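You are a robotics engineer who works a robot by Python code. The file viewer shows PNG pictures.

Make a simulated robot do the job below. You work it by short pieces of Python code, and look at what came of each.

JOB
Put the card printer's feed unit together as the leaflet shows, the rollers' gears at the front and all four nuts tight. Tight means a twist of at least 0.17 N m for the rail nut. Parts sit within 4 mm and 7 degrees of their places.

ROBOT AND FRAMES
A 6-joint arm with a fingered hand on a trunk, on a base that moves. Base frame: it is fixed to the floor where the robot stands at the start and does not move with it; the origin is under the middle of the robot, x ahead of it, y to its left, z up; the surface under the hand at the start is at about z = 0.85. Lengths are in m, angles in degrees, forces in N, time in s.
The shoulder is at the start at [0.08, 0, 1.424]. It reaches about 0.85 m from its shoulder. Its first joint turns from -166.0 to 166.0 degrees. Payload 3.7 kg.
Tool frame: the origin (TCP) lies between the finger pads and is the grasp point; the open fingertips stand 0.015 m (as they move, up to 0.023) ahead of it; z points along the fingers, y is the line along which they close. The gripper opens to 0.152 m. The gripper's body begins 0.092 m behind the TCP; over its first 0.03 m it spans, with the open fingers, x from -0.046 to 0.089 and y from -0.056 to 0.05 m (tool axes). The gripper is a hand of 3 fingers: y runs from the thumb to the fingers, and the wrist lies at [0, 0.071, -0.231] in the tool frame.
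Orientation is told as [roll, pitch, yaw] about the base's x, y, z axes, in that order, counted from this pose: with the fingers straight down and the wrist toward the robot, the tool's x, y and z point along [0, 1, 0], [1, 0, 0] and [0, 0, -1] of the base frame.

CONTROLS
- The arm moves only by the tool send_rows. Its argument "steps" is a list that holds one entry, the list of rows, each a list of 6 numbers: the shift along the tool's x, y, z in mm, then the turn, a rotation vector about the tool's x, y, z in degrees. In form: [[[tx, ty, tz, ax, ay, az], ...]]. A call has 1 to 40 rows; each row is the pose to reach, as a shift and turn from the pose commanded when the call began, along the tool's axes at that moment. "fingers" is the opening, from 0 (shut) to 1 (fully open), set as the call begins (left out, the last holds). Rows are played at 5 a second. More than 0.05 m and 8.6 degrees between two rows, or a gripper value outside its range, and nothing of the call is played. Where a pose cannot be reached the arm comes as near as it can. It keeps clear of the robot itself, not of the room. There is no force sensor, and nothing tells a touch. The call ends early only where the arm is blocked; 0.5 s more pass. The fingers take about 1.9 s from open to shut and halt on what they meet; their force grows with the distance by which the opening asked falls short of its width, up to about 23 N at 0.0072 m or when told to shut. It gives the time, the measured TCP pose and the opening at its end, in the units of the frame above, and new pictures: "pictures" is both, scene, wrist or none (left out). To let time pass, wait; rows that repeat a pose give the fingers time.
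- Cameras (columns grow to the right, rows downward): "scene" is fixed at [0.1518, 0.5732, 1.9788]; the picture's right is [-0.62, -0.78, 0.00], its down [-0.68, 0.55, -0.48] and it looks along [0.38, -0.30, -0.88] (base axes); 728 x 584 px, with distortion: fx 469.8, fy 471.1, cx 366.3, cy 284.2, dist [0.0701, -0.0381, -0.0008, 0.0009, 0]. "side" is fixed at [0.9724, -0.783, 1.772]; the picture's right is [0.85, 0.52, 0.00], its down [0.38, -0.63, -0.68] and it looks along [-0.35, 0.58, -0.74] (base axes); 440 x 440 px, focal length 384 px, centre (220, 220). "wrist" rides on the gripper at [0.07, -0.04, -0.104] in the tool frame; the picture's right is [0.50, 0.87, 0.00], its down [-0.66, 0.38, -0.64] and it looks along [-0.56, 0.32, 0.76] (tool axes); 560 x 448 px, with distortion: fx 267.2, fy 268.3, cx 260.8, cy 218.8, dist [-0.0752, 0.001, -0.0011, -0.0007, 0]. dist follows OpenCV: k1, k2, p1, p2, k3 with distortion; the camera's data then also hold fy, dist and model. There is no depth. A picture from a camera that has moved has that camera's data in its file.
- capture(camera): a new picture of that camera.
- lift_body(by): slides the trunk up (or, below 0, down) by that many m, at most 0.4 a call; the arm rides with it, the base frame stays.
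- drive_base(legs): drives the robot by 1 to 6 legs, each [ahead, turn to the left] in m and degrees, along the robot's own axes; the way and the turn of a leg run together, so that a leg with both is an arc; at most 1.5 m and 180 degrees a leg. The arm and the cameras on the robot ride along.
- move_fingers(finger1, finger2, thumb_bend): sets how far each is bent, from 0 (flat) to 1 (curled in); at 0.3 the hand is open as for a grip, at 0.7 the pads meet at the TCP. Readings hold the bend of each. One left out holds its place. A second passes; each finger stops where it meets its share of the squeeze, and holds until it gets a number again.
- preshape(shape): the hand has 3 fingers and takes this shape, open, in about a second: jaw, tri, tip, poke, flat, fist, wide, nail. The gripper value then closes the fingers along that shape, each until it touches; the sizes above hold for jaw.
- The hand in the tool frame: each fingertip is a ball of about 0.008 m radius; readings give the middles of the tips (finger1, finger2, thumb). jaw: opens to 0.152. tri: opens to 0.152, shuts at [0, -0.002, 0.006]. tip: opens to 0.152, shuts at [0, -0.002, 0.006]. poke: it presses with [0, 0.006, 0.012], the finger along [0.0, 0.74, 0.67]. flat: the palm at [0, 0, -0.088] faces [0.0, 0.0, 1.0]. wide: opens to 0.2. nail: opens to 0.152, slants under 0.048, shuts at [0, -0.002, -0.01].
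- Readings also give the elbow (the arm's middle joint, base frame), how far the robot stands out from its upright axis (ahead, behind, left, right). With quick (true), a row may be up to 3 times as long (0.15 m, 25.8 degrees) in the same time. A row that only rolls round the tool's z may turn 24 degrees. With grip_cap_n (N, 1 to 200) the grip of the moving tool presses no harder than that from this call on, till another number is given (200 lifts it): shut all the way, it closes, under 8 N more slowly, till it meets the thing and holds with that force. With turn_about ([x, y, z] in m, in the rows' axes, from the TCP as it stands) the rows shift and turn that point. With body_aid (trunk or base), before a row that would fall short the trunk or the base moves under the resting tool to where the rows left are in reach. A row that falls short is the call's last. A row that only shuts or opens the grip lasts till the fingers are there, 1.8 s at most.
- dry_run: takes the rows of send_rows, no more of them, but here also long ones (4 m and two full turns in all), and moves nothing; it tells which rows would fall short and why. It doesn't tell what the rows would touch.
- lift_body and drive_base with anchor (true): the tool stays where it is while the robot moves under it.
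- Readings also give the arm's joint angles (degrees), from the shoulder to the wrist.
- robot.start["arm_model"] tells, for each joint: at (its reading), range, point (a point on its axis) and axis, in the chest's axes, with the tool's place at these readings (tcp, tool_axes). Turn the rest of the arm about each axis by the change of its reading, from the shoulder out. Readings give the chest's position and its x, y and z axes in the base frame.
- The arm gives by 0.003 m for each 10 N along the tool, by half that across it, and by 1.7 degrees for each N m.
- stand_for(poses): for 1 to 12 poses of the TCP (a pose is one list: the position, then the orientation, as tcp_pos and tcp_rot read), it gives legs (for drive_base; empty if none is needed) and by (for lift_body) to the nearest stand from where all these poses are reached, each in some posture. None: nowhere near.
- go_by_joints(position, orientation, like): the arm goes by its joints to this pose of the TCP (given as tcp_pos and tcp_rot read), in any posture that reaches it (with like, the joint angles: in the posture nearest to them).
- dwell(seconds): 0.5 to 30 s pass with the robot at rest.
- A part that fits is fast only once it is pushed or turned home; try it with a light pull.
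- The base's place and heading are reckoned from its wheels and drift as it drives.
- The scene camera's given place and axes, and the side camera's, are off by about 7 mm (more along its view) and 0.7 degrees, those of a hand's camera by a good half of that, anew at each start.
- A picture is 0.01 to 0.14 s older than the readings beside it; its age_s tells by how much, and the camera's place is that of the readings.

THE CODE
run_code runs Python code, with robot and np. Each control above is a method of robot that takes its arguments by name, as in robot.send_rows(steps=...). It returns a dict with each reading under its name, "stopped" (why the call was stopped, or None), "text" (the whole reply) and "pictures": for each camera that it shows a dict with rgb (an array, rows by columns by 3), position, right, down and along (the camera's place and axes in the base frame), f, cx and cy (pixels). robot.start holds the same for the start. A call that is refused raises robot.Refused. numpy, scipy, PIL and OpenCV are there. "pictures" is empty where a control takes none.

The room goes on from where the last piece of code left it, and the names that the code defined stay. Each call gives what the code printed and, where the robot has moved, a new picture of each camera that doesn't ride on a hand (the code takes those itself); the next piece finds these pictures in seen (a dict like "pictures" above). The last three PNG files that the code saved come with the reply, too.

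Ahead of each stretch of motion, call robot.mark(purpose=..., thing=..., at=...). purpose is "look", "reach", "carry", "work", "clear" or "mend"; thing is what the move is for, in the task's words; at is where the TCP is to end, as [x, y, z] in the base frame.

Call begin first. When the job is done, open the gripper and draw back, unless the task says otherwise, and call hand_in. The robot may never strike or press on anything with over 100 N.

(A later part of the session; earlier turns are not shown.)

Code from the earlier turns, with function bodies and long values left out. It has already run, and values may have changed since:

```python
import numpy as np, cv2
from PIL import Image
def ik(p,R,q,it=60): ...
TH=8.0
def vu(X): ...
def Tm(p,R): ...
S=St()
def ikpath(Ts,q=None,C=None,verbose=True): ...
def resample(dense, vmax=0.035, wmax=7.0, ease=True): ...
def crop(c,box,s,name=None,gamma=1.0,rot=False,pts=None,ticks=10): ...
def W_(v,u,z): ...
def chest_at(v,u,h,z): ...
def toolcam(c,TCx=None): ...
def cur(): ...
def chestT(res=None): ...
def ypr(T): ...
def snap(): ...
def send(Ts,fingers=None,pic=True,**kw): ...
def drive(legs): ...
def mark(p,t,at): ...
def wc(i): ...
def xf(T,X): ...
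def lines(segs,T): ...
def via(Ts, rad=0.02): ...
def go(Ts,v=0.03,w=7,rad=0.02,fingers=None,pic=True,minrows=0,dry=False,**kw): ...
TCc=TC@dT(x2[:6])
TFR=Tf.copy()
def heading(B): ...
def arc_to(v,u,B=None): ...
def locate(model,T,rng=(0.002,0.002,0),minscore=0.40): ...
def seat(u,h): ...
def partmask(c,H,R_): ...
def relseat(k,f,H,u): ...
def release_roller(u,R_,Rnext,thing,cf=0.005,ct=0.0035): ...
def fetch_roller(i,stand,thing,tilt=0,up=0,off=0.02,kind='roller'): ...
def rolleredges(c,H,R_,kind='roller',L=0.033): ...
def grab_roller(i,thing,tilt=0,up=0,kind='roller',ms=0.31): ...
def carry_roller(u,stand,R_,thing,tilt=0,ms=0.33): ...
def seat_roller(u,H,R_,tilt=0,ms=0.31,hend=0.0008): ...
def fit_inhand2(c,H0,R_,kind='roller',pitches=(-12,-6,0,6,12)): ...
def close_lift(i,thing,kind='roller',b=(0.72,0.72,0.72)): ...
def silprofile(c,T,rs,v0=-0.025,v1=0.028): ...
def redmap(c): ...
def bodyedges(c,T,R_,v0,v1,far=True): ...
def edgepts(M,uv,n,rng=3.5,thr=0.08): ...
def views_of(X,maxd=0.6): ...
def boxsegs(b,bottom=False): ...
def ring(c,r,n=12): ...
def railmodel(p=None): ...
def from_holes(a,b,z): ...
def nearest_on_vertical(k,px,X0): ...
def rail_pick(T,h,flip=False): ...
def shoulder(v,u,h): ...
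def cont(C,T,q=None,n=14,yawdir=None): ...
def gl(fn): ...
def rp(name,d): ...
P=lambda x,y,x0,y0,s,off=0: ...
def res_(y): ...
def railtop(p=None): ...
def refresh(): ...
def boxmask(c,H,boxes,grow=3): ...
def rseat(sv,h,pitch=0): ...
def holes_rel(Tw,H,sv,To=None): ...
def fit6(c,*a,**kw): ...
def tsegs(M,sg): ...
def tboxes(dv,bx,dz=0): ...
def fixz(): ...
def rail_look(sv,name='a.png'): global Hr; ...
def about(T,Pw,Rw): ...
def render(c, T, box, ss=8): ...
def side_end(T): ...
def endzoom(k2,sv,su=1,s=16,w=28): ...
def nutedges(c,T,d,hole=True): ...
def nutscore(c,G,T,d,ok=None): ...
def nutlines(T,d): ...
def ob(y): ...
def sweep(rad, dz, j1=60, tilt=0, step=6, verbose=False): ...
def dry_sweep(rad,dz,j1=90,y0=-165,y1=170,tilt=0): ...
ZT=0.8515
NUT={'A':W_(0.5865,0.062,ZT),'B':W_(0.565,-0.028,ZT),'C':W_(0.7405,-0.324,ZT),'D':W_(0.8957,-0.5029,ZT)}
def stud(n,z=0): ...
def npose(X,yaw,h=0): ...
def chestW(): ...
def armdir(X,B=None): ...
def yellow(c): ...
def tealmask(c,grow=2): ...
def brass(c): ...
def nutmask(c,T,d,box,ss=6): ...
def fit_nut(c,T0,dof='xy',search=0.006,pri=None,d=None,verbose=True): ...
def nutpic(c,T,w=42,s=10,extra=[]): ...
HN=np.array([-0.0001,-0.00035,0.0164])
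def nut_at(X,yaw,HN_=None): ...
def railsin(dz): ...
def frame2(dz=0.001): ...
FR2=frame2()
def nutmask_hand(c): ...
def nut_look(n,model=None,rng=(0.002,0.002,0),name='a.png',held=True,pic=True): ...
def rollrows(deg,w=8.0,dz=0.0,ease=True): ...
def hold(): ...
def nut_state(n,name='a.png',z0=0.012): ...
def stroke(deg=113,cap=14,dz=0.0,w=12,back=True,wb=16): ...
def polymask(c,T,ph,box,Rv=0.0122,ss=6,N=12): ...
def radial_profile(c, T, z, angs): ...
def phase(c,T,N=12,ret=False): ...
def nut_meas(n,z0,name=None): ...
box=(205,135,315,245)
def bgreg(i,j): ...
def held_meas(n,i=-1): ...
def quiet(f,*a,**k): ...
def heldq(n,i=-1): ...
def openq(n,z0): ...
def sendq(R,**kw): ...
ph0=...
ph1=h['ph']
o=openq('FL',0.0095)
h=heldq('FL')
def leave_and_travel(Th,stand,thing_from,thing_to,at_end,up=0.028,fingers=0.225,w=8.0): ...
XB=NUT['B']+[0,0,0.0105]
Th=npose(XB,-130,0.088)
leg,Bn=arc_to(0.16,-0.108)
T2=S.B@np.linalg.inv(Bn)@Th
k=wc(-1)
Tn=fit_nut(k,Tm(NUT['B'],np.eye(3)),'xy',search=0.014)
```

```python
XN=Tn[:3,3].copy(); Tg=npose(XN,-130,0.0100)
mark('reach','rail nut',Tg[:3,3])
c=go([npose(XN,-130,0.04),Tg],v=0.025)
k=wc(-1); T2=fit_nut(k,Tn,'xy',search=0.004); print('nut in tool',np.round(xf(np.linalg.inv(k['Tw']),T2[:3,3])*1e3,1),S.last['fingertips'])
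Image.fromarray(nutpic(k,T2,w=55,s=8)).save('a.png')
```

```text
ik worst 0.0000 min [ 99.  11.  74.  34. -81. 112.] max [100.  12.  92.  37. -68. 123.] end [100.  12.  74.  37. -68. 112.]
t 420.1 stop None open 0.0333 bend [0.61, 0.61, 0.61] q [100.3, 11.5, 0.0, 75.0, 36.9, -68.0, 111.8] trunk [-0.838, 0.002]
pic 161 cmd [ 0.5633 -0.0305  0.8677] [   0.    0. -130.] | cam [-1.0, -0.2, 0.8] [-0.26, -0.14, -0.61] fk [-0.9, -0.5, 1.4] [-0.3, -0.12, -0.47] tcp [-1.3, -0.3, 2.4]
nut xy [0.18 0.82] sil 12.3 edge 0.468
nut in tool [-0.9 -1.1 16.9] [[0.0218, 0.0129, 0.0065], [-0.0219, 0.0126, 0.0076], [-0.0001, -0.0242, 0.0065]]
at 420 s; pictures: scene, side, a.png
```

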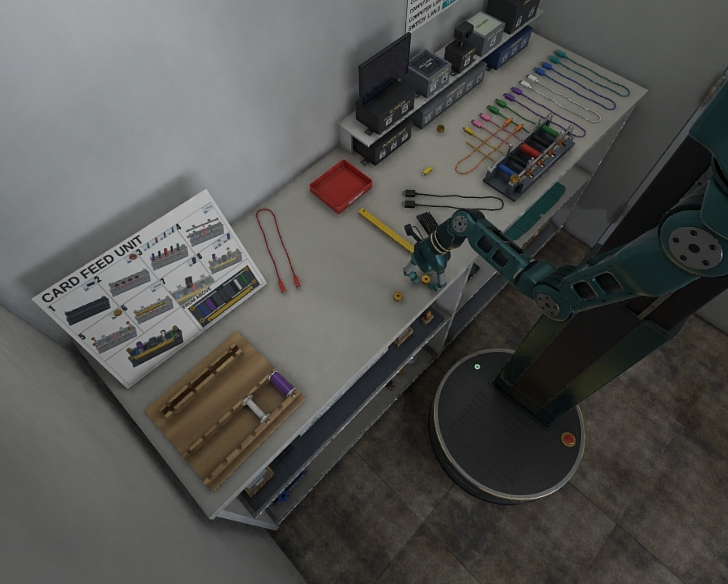

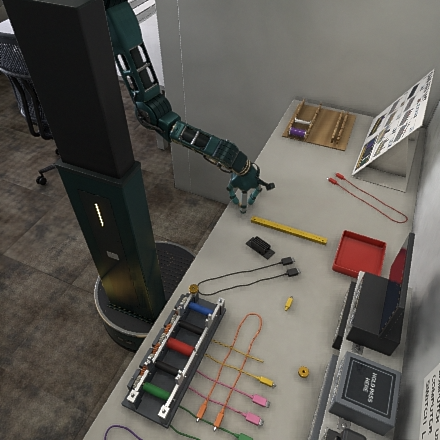

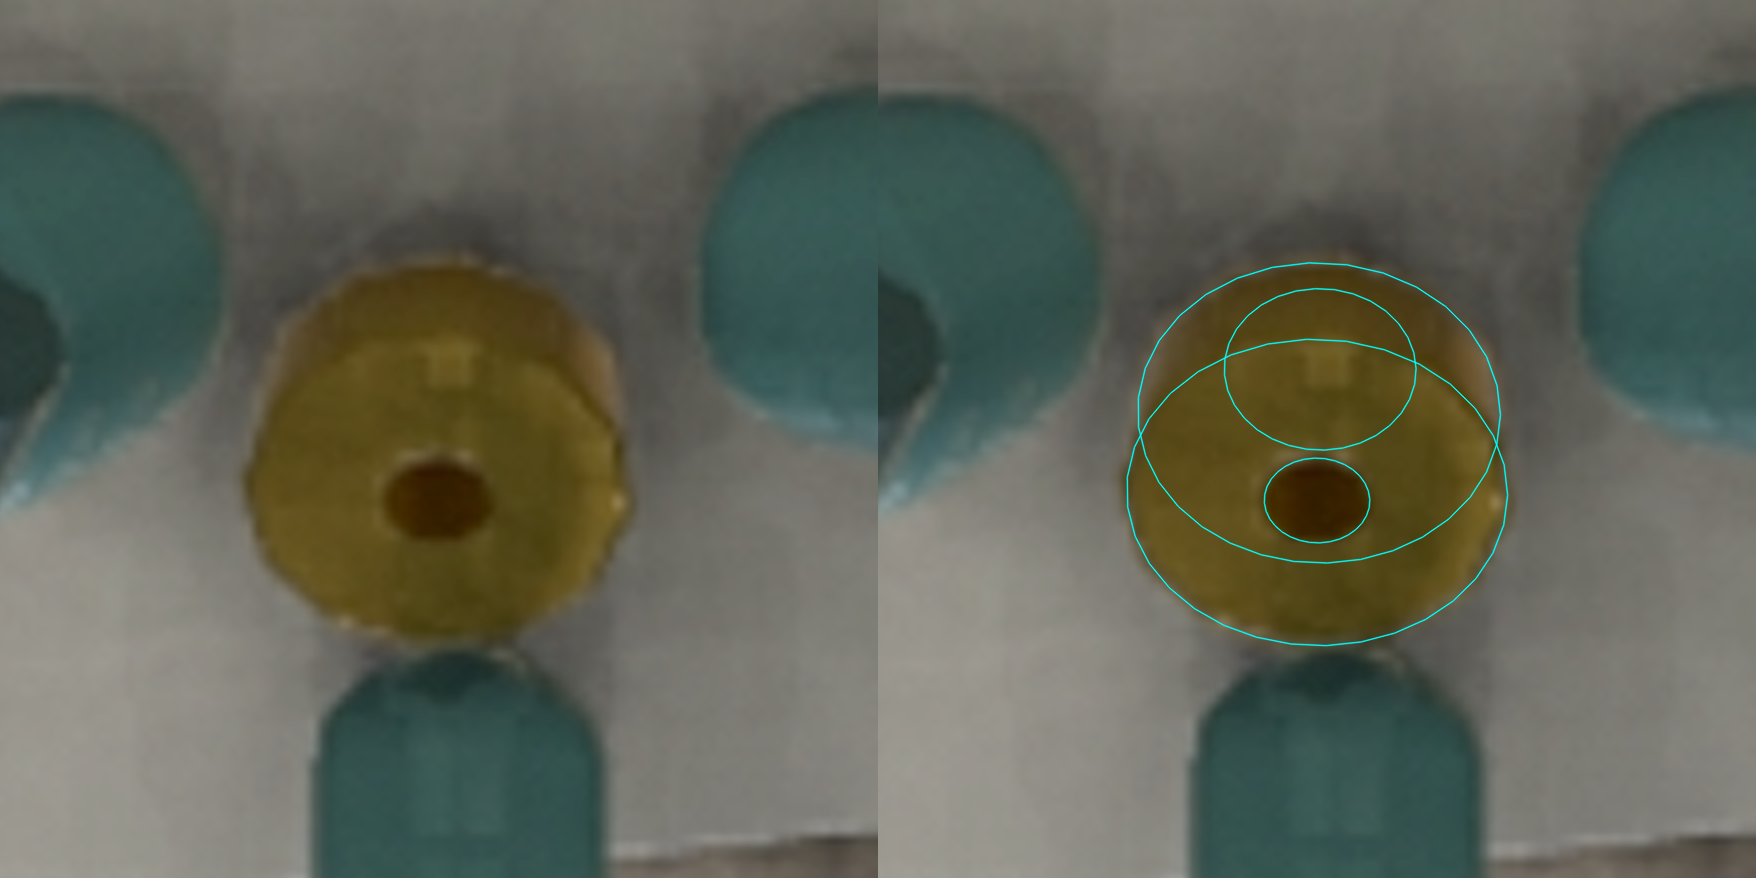

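```python
def carry_nut(n,stand,yawh,h=0.064,dry=False):
    leg,Bn=arc_to(*stand); Th=nut_at(stud(n,h),yawh); T2=S.B@np.linalg.inv(Bn)@Th
    print('leg',np.round(leg,3),'heading',round(heading(Bn)-TH,1),'pre-drive',vu(T2[:3,3]),ypr(T2),'armdir',armdir(stud(n),Bn))
    T1=cur(); T1[2,3]+=0.035
    R=hold()+resample(via([T1,T2],0.015),0.025,7); qs,e=ikpath(R); assert e<1e-3
    if dry: return
    mark('carry','rail nut',nut_at(stud(n,0.013),yawh)[:3,3])
    send(R,fingers=0,grip_cap_n=9); 
    return leg
def inhand_nut(i=-1,name='a.png'):
    kt=toolcam(S.W[i],TCc); T0=Tm(HN,np.diag([1.,-1,-1]))
    T=fit_nut(kt,T0,'xyzab',search=0,pri=[2,2,1,4,4]); print('in hand',np.round(T[:3,3]*1e3,2),'axis',np.round(np.degrees(T[:2,2]),1))
    Image.fromarray(nutpic(kt,T)).save(name); return T
leg=carry_nut('FR',(0.135,-0.76),-100)
Hn=inhand_nut(); print(S.last['fingertips'])
```

```text
leg [-0.658 -4.957] heading 85.3 pre-drive [ 0.5889 -0.0262  0.9826] [  0.     0.   -95.04] armdir (-5.429544375090598, 0.4280203967102502)
ik worst 0.0000 min [ 100.   11.   74.   36. -105.   96.] max [101.  23.  84.  41. -68. 115.] end [ 100.   23.   82.   41. -105.   96.]
t 422.8 stop None open 0.0187 bend [0.66, 0.65, 0.65] q [100.6, 22.9, 0.0, 82.7, 41.9, -104.7, 96.5] trunk [-0.838, 0.002]
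pic 162 cmd [ 0.5889 -0.0262  0.9826] [  0.     0.   -95.04] | cam [-1.0, -0.3, -0.1] [-0.23, -0.29, -0.52] fk [-1.2, 0.3, 0.9] [-0.33, -0.36, -0.52] tcp [-1.6, 0.6, 1.8]
nut xyzab [ 0.26  1.14  0.16 -1.76  0.63] sil 55.3 edge 0.547
in hand [ 0.05 -1.2  16.24] axis [ 0.6 -1.8]
[[0.0149, 0.0076, 0.0062], [-0.0154, 0.0091, 0.0072], [-0.0006, -0.0182, 0.007]]
at 423 s; pictures: scene, side, a.png
```

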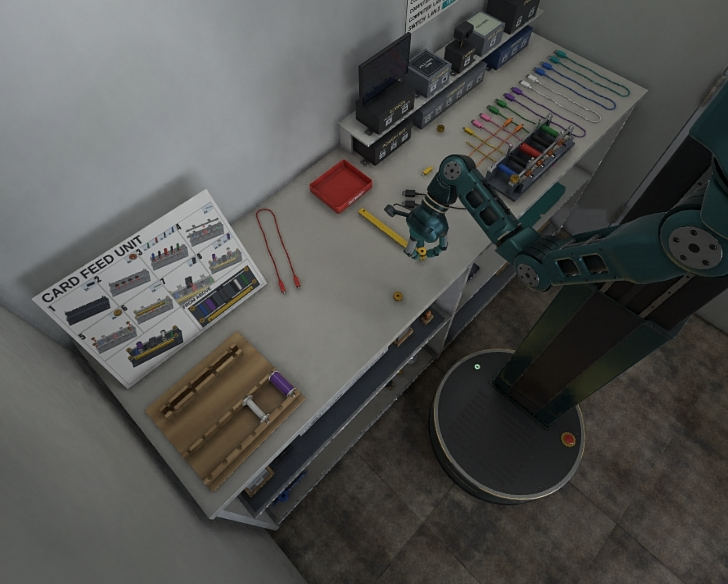

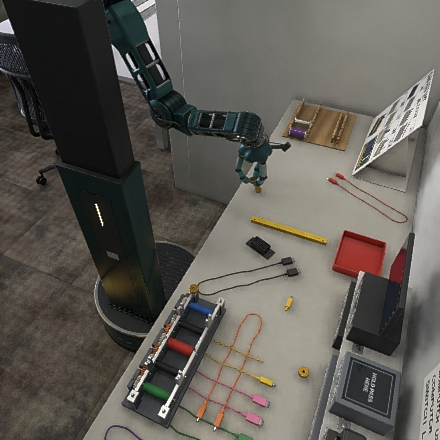

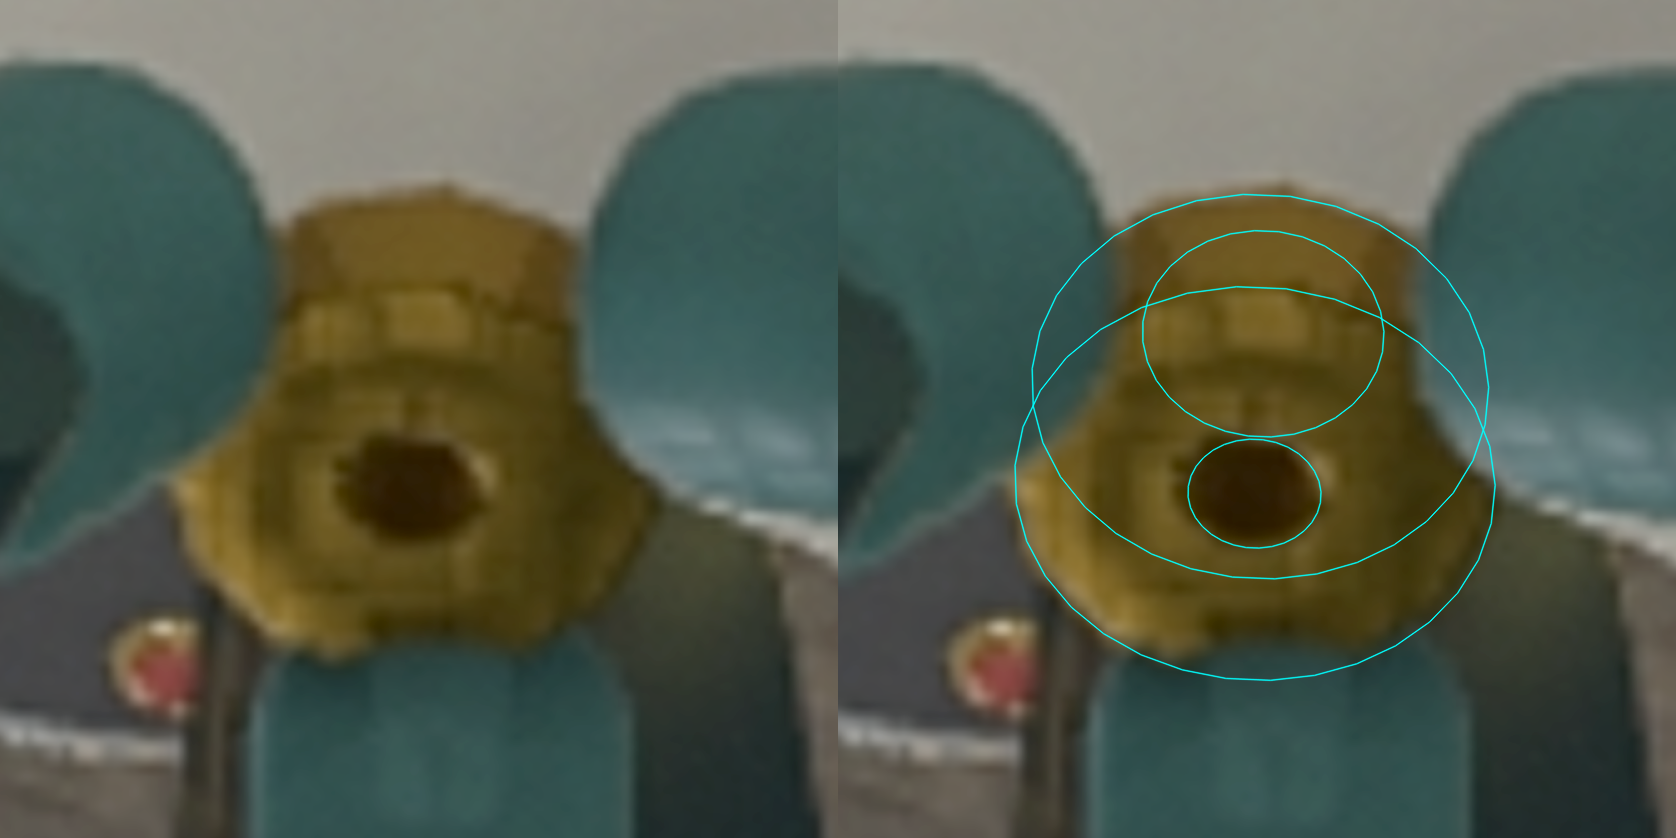

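```python
drive([leg]); c=snap(); nutmask_hand(c)
k,f=locate(FR2,TFR,(0.014,0.014,1.0))
Hn=inhand_nut(-1,'b.png')
crop(k,(0,0,560,448),2.5,'a.png',1.5,pts=lines(FR2[0],f.T)); print(vu(cur()[:3,3]),ypr(cur()),armdir(stud('FR')))
```

```text
t 427.1 stop None open 0.0181 bend [0.66, 0.64, 0.65] q [100.4, 22.9, 0.0, 82.8, 41.6, -104.8, 96.6] trunk [-0.838, 0.002]
base [ 0.133  -0.7579  0.    ] 85.23 [0.2398, -0.681, 94.4]
pic 163 cmd [ 0.5658 -0.7192  0.9826] [   0.      0.   -100.02] | cam [-0.5, 0.2, -0.2] [-0.3, -0.0, -0.36] fk [-0.9, 0.7, 0.9] [-0.24, -0.06, -0.41] tcp [-1.4, -0.8, 1.7]
fit 0.619 median 0.264 dv,du mm [-2.7 -0. ] yaw 0.1 dz [0.8] n [470]
base [ 0.1355 -0.7571  0.    ] 85.13 object seen higher by mm 0.8
sync shift mm [-0.5  0.3 -0.5] [-0.27 -0.03 -0.39]
nut xyzab [ 0.14  1.29  0.06 -1.94  1.46] sil 114.8 edge 0.661
in hand [-0.2  -1.32 16.33] axis [ 1.5 -1.9]
[ 0.568  -0.7196  0.9821] [   0.26    0.06 -100.5 ] (-5.825253873299721, 0.4276081383696994)
at 427 s; pictures: scene, side, b.png, a.png
```

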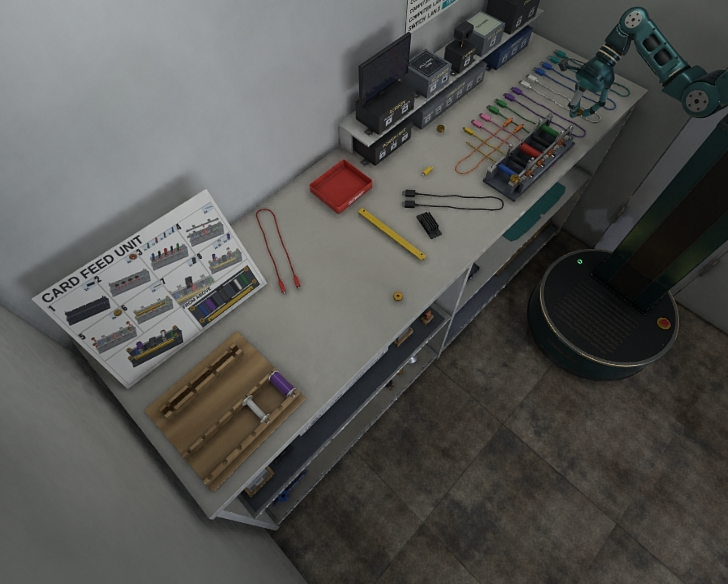

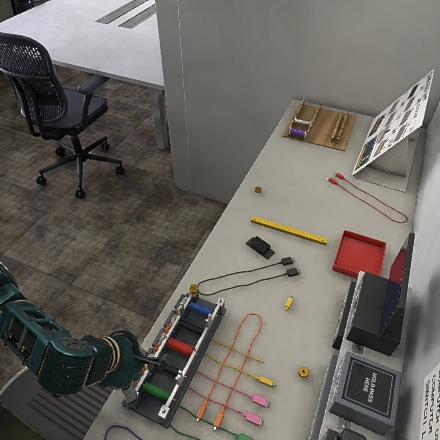

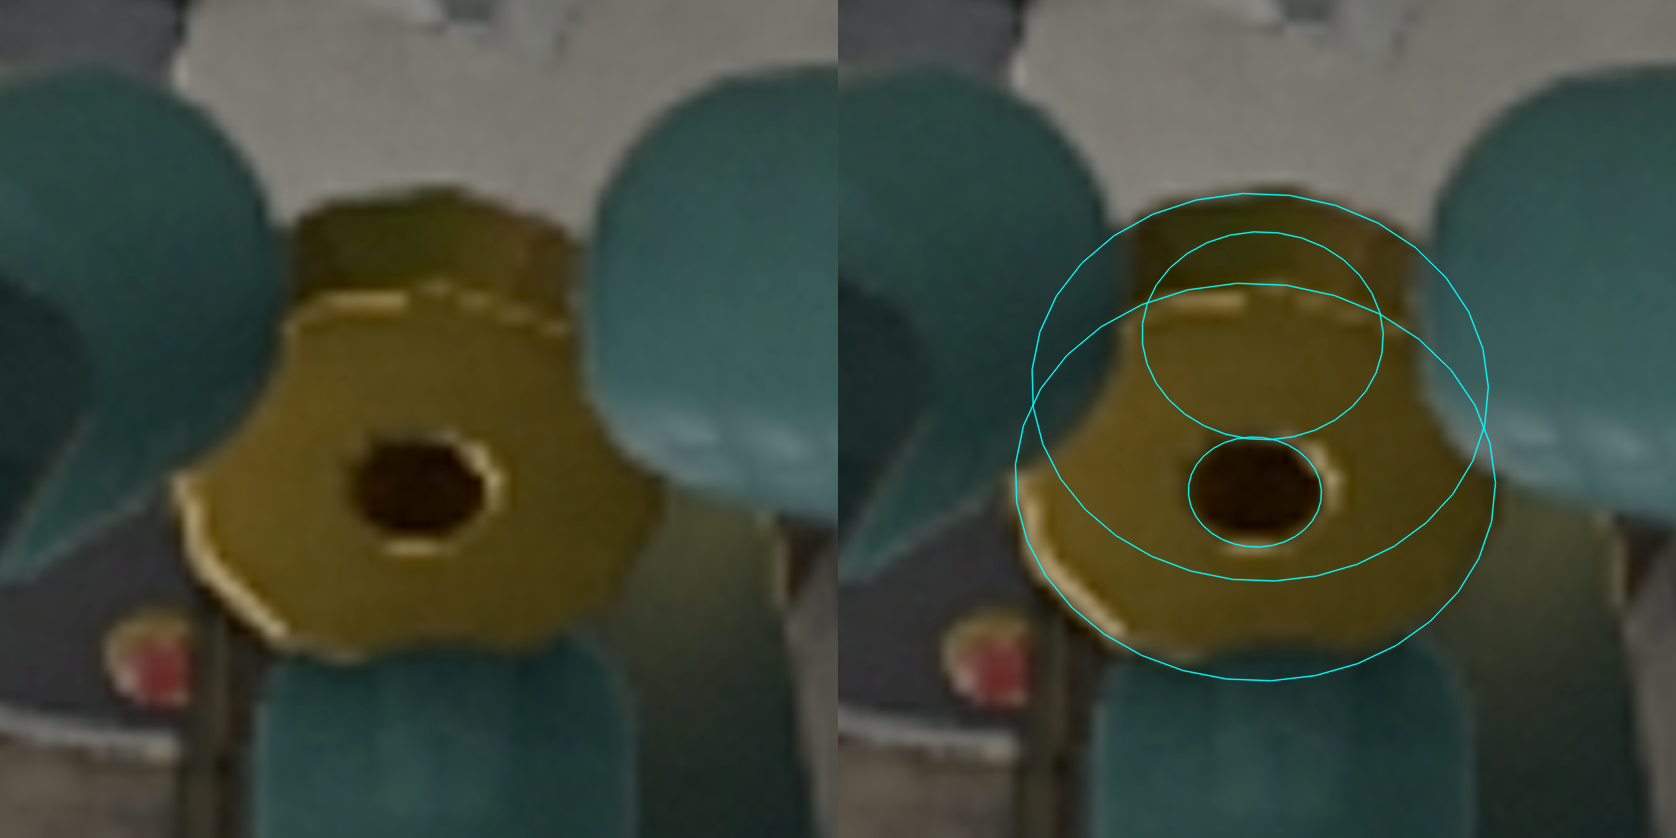

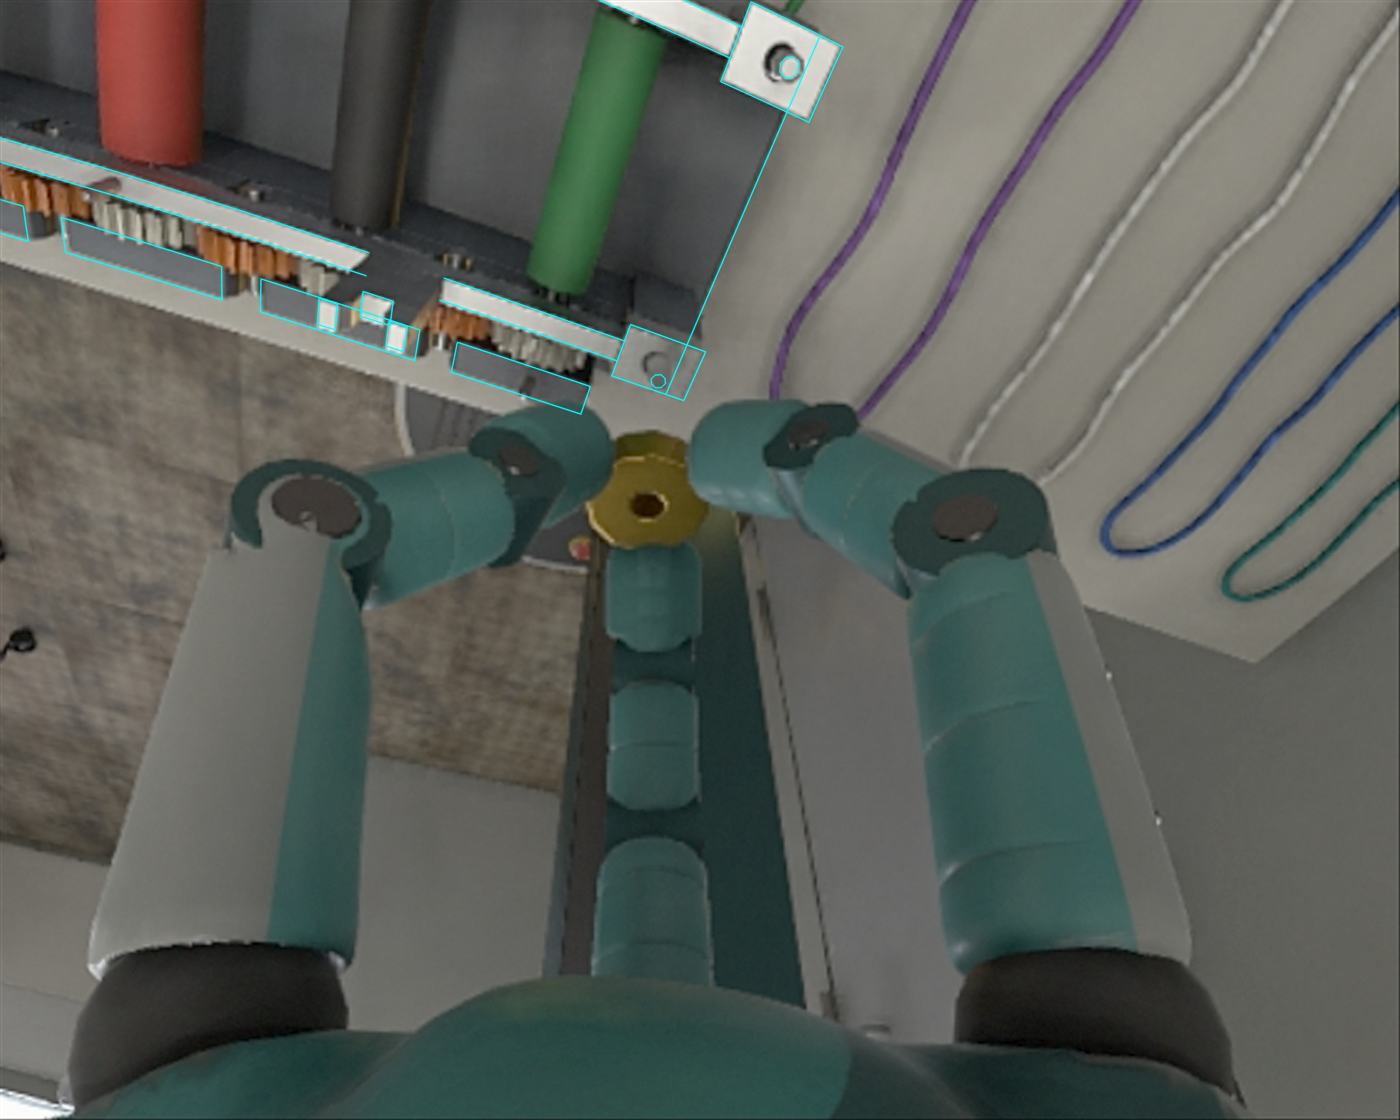

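```python
HN=np.array([-0.0001,-0.0014,0.0163])
def yawlims(n,z,j6=-113.8,j7=163):
    C=chestT(); ad=armdir(stud(n))[0]; q=np.array(S.last['joint angles'],float); ok=[]
    q_,e=ik(*(lambda D:(D[:3,3],D[:3,:3]))(np.linalg.inv(C)@nut_at(stud(n,z),ad-100)),q,200)
    lim=[]
    for sg in (1,-1):
        y=ad-100; q=q_.copy()
        while True:
            D=np.linalg.inv(C)@nut_at(stud(n,z),y+sg); q2,e=ik(D[:3,3],D[:3,:3],q)
            if e>2e-4 or q2[5]<j6 or abs(q2[6])>j7 or q2[3]<8: break
            q=q2; y+=sg
        lim.append(round(y,1))
    return lim
for z in (0.026,0.012,0.009): print(z,yawlims('FR',z))
YW=yawlims('FR',0.026,-113)[0]
Tg=nut_at(stud('FR',0.0255),YW)
c=go([Tg],v=0.02,w=7)
k,f,e=nut_look('FR')
```

```text
0.026 [-67.8, -171.8]
0.012 [-58.8, -172.8]
0.009 [-56.8, -172.8]
ik worst 0.0000 min [  99.   24.   62.   35. -113.   64.] max [ 100.   30.   81.   41. -106.   93.] end [  99.   30.   62.   35. -113.   64.]
t 428.8 stop None open 0.0188 bend [0.66, 0.64, 0.65] q [99.0, 29.7, 0.0, 63.0, 35.5, -113.2, 64.2] trunk [-0.838, 0.002]
pic 164 cmd [ 0.5683 -0.7221  0.944 ] [  0.    0.  -69.8] | cam [0.1, -0.1, 2.0] [-0.02, 0.0, 0.08] fk [0.3, 0.7, 1.3] [-0.17, -0.08, 0.01] tcp [0.5, -1.4, 0.8]
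fit 0.567 median 0.253 dv,du mm [-0.1 -0.5] yaw 0.11 dz [1.2] n [330]
grip axis rel stud [-0.1  0.7 25.4]
at 429 s; pictures: scene, side, a.png
```

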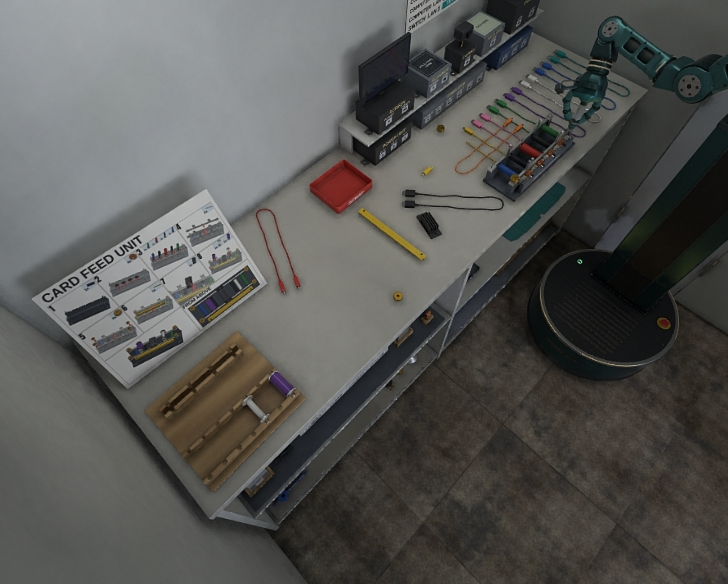

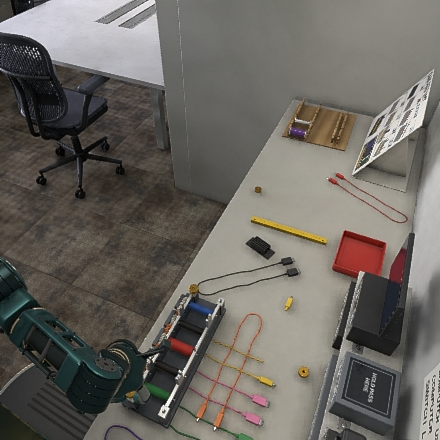

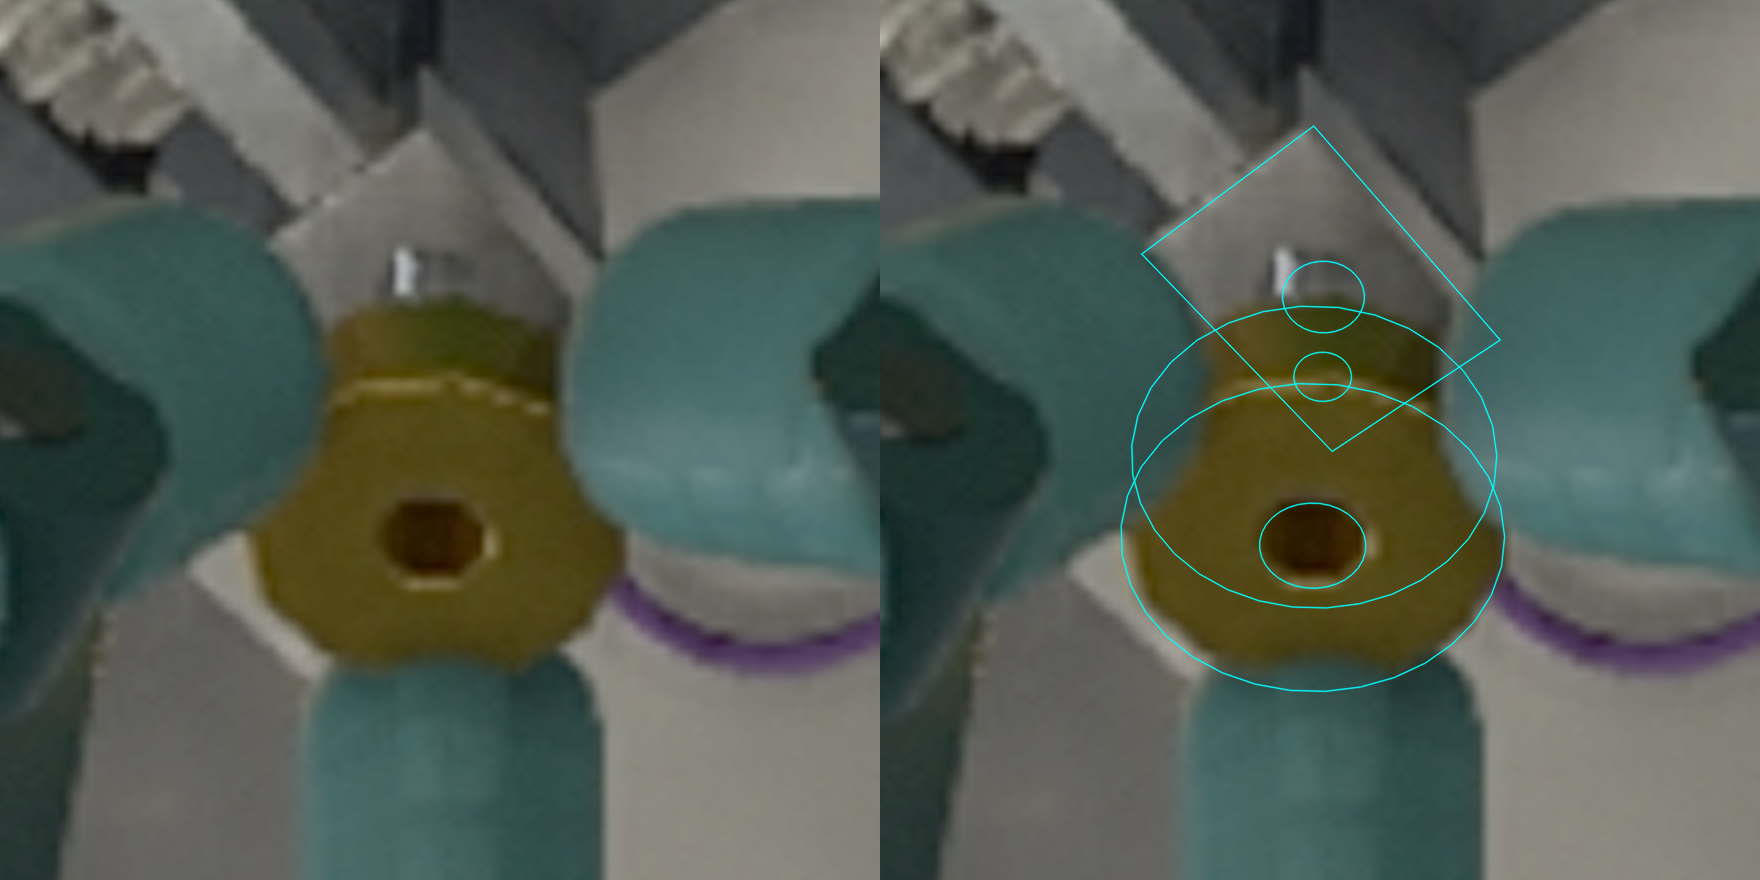

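```python
def shiftF(T,dv,du,dz=0):
    T=T.copy(); T[:3,3]+=TFR[:3,:3]@[dv,du,dz]; return T
T1=shiftF(cur(),0,-0.0009,-0.002); T2=shiftF(cur(),0,-0.0009,-0.009)
c=go([T1,T2],v=0.003,rad=0.001)
k,f,e=nut_look('FR'); print(S.last['fingertips'])
```

```text
ik worst 0.0000 min [  99.   30.   60.   35. -113.   63.] max [  99.   30.   62.   35. -111.   64.] end [  99.   30.   60.   35. -111.   63.]
t 430.3 stop None open 0.0183 bend [0.65, 0.64, 0.65] q [99.1, 30.1, 0.0, 60.6, 35.0, -111.5, 62.9] trunk [-0.838, 0.002]
pic 165 cmd [ 0.5683 -0.723   0.935 ] [  0.    0.  -69.8] | cam [0.9, 0.3, 2.4] [-0.14, 0.07, -0.02] fk [0.2, -0.6, 2.5] [-0.25, -0.06, -0.09] tcp [0.2, -0.4, 1.3]
fit 0.573 median 0.253 dv,du mm [-0.2 -0.2] yaw 0.11 dz [1.1] n [311]
grip axis rel stud [ 0.3 -0.3 17. ]
[[0.0145, 0.009, 0.0064], [-0.0154, 0.0091, 0.0072], [-0.0006, -0.0182, 0.007]]
at 430 s; pictures: scene, side, a.png
```

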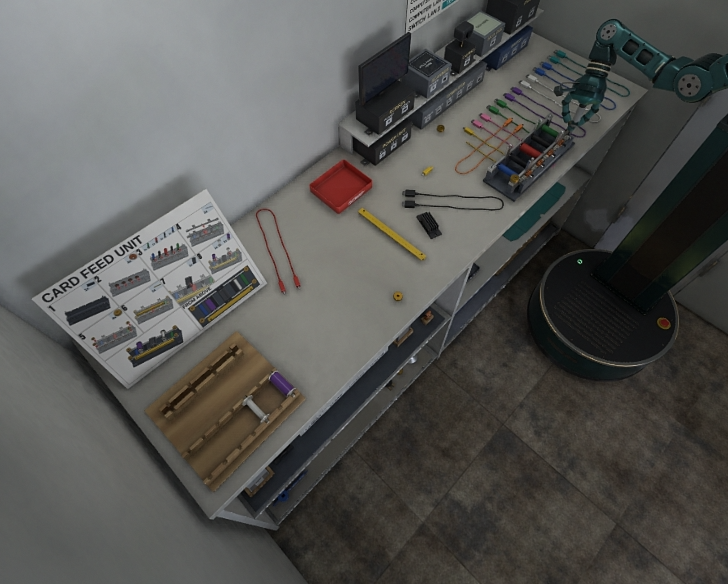

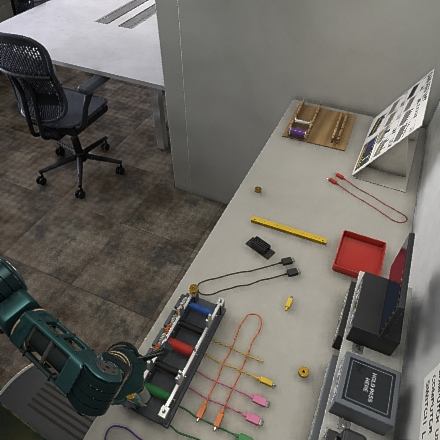

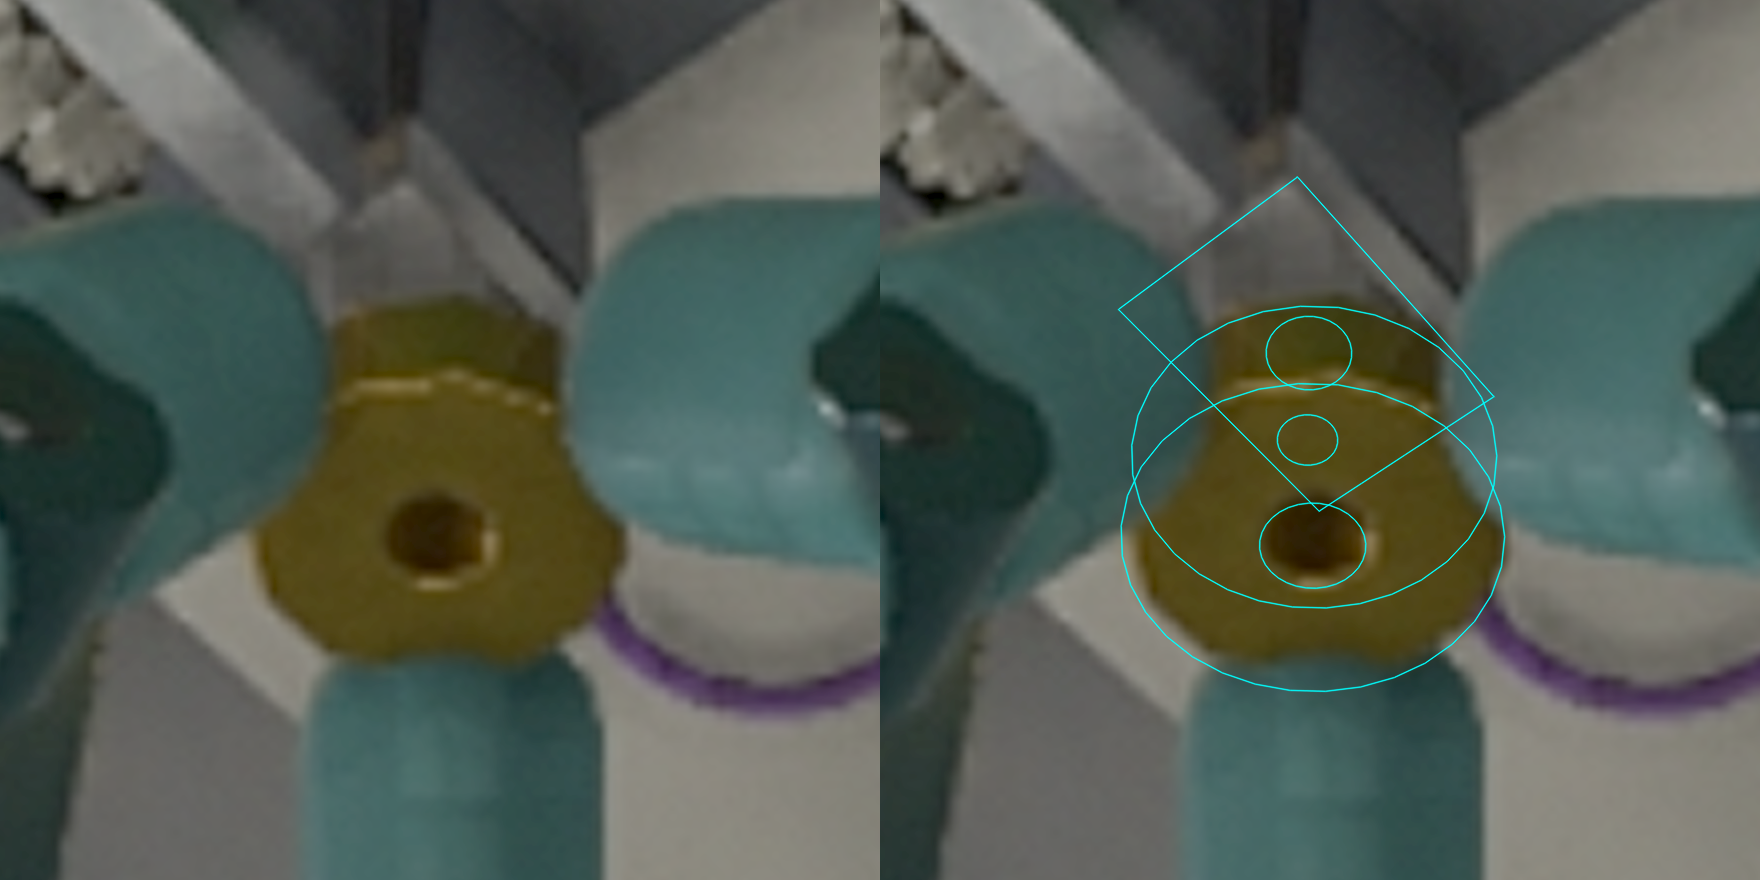

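```python
def arcrows(X0,X1,y0,y1,H0,H1,w):
    n=max(1,int(np.ceil(abs(y1-y0)/w+1))); wt=np.ones(n); wt[0]=wt[-1]=0.5; s=np.cumsum(wt)/wt.sum()
    return [nut_at(X0*(1-t)+X1*t,y0*(1-t)+y1*t,H0*(1-t)+H1*t) for t in s]
XC=xf(cur(),HN); XC[2]-=0.0052
Y0,Y1=-60.0,-172.0
c=go([nut_at(XC,Y0)],v=0.002,w=4)
k,f,e=nut_look('FR'); print(S.last['fingertips'])
```

```text
ik worst 0.0000 min [  98.   31.   54.   31. -113.   53.] max [  99.   33.   59.   34. -112.   61.] end [  98.   33.   54.   31. -113.   53.]
t 431.6 stop None open 0.0185 bend [0.66, 0.65, 0.65] q [98.3, 32.6, 0.0, 55.0, 31.2, -113.9, 52.8] trunk [-0.838, 0.002]
pic 166 cmd [ 0.5685 -0.7228  0.9298] [  0.   0. -60.] | cam [0.4, -0.6, 2.3] [-0.22, -0.19, 0.04] fk [0.1, -0.4, 2.9] [-0.24, -0.34, 0.02] tcp [-0.7, -0.2, 3.5]
fit 0.557 median 0.239 dv,du mm [-0.  -0.7] yaw 0.35 dz [0.1] n [291]
grip axis rel stud [ 0.2  0.2 13. ]
[[0.0148, 0.0076, 0.0059], [-0.0151, 0.0089, 0.0064], [-0.0006, -0.0182, 0.007]]
at 432 s; pictures: scene, side, a.png
```

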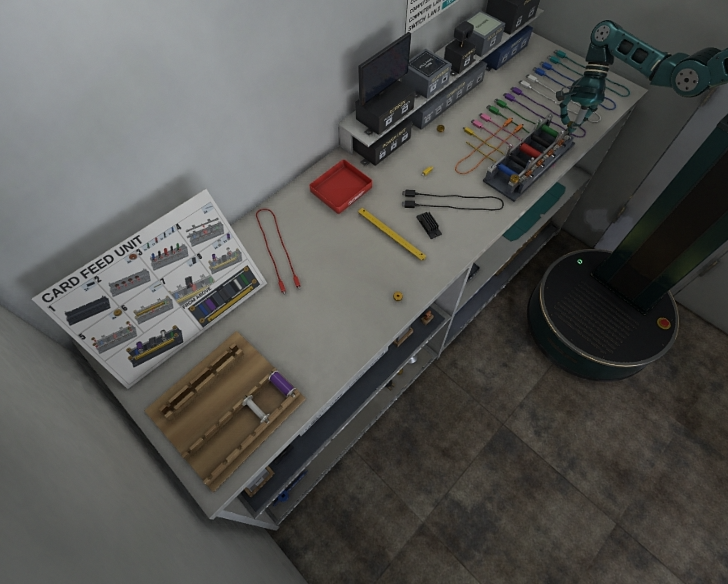

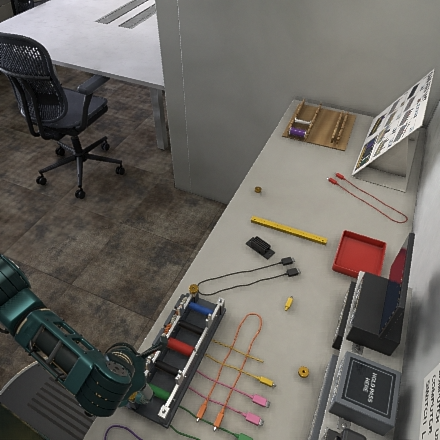

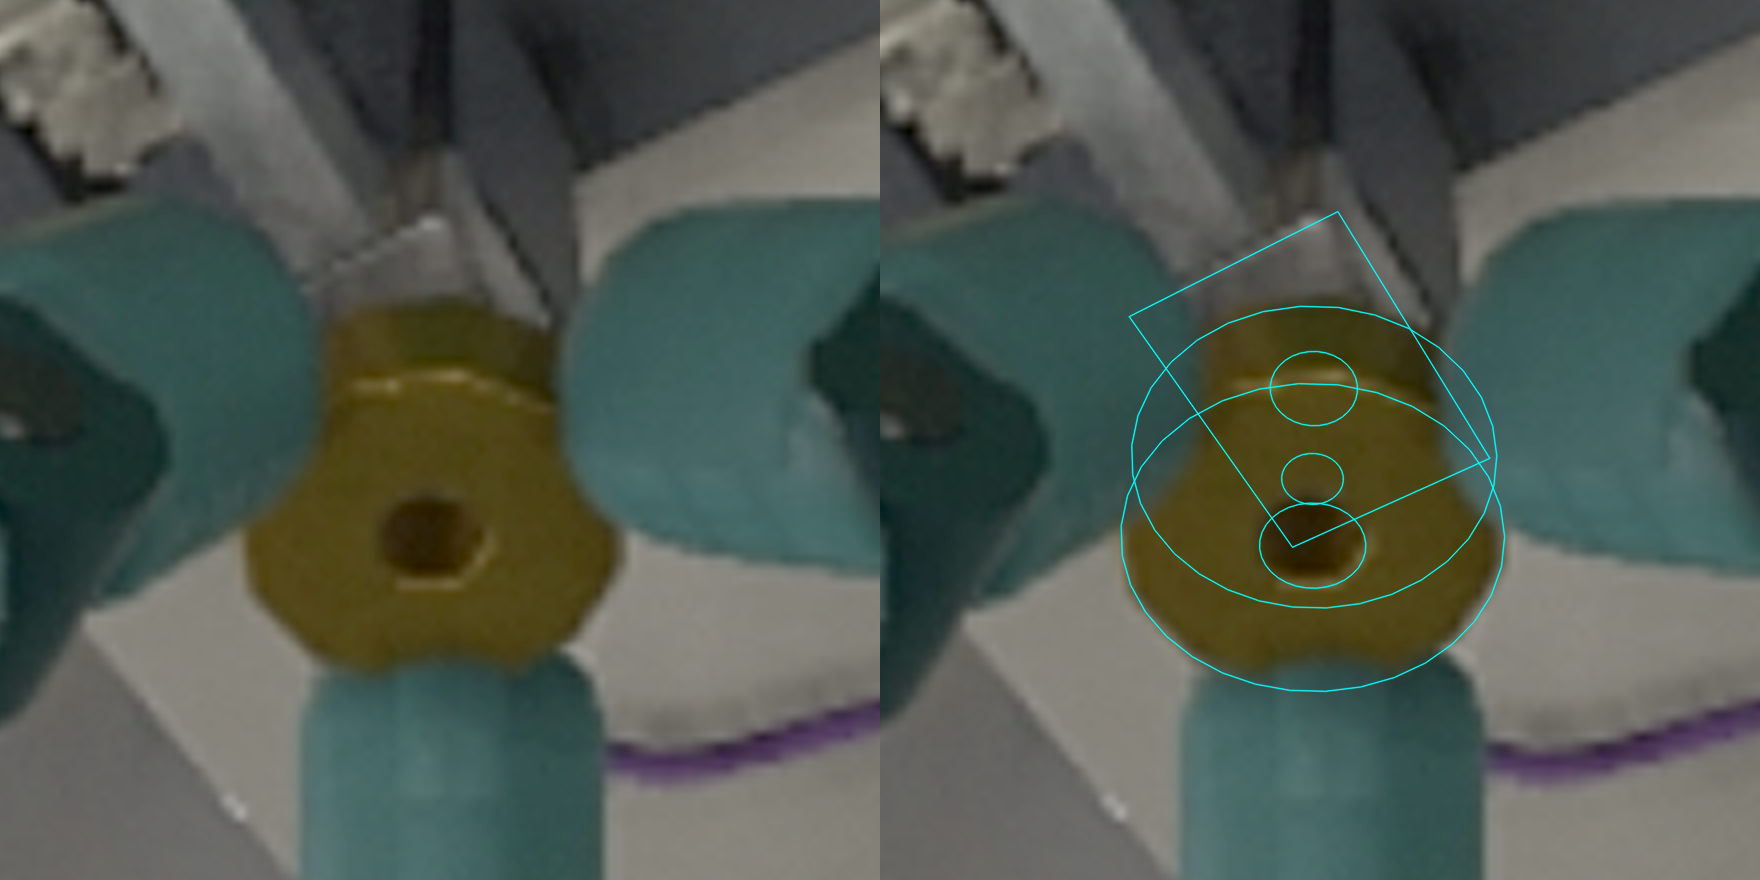

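```python
H0=np.array([0,0,0.0163])
def first_stroke(n,dz=0.0009):
    global XC,HN
    X1=XC-[0,0,dz]; R=arcrows(XC,X1,Y0,Y1,HN,HN,8.4); mark('work','rail nut',R[-1][:3,3])
    sendq(R); h=heldq(n); print('held',h); XC=X1
    sendq(hold()+arcrows(XC,XC,Y1,Y0,HN,H0,8.4),fingers=0.2); HN=H0.copy(); o=openq(n,0.0125); print('   open',o); return o
def strokes(n,cnt,z0,dz=0.00012):
    global ph0
    for s in range(cnt):
        d=Y0-Y1
        sendq(hold()+rollrows(d,17,dz),fingers=0,grip_cap_n=200); h=heldq(n); print('held',h)
        if h['lagp']>0.5: print('-> resists'); return h
        sendq(hold()+rollrows(-d,21),fingers=0.2); o=openq(n,z0); z0=o['z']*1e-3-0.0003; print('   open',o,'dph',round((o['ph']-ph0)%30,1),'expected',round(-d%30,1)); ph0=o['ph']
o=first_stroke('FR'); ph0=o['ph']
strokes('FR',2,0.0122)
```

```text
held {'pic': 167, 'z': np.float64(13.57), 'lagp': 0.24, 'lagr': 0.21, 'az': [-0.8, -0.5, -1.9], 'ph': 14.8, 'j7': 161.1}
   open {'pic': 168, 'z': np.float64(11.67), 'ph': 3.4, 'grip': [-0.1, -0.7, 11.1]}
held {'pic': 169, 'z': np.float64(12.59), 'lagp': 0.19, 'lagr': 0.07, 'az': [-0.1, -0.7, -1.1], 'ph': 14.1, 'j7': 161.2}
   open {'pic': 170, 'z': np.float64(11.53), 'ph': 14.1, 'grip': [-0.3, -0.8, 10.5]} dph 10.7 expected 8.0
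held {'pic': 171, 'z': np.float64(11.82), 'lagp': 0.11, 'lagr': -0.16, 'az': [-1.0, 1.8, -1.4], 'ph': 16.5, 'j7': 161.4}
   open {'pic': 172, 'z': np.float64(11.09), 'ph': 20.0, 'grip': [-0.5, -0.8, 10.6]} dph 5.9 expected 8.0
at 451 s; pictures: scene, side, a.png
```

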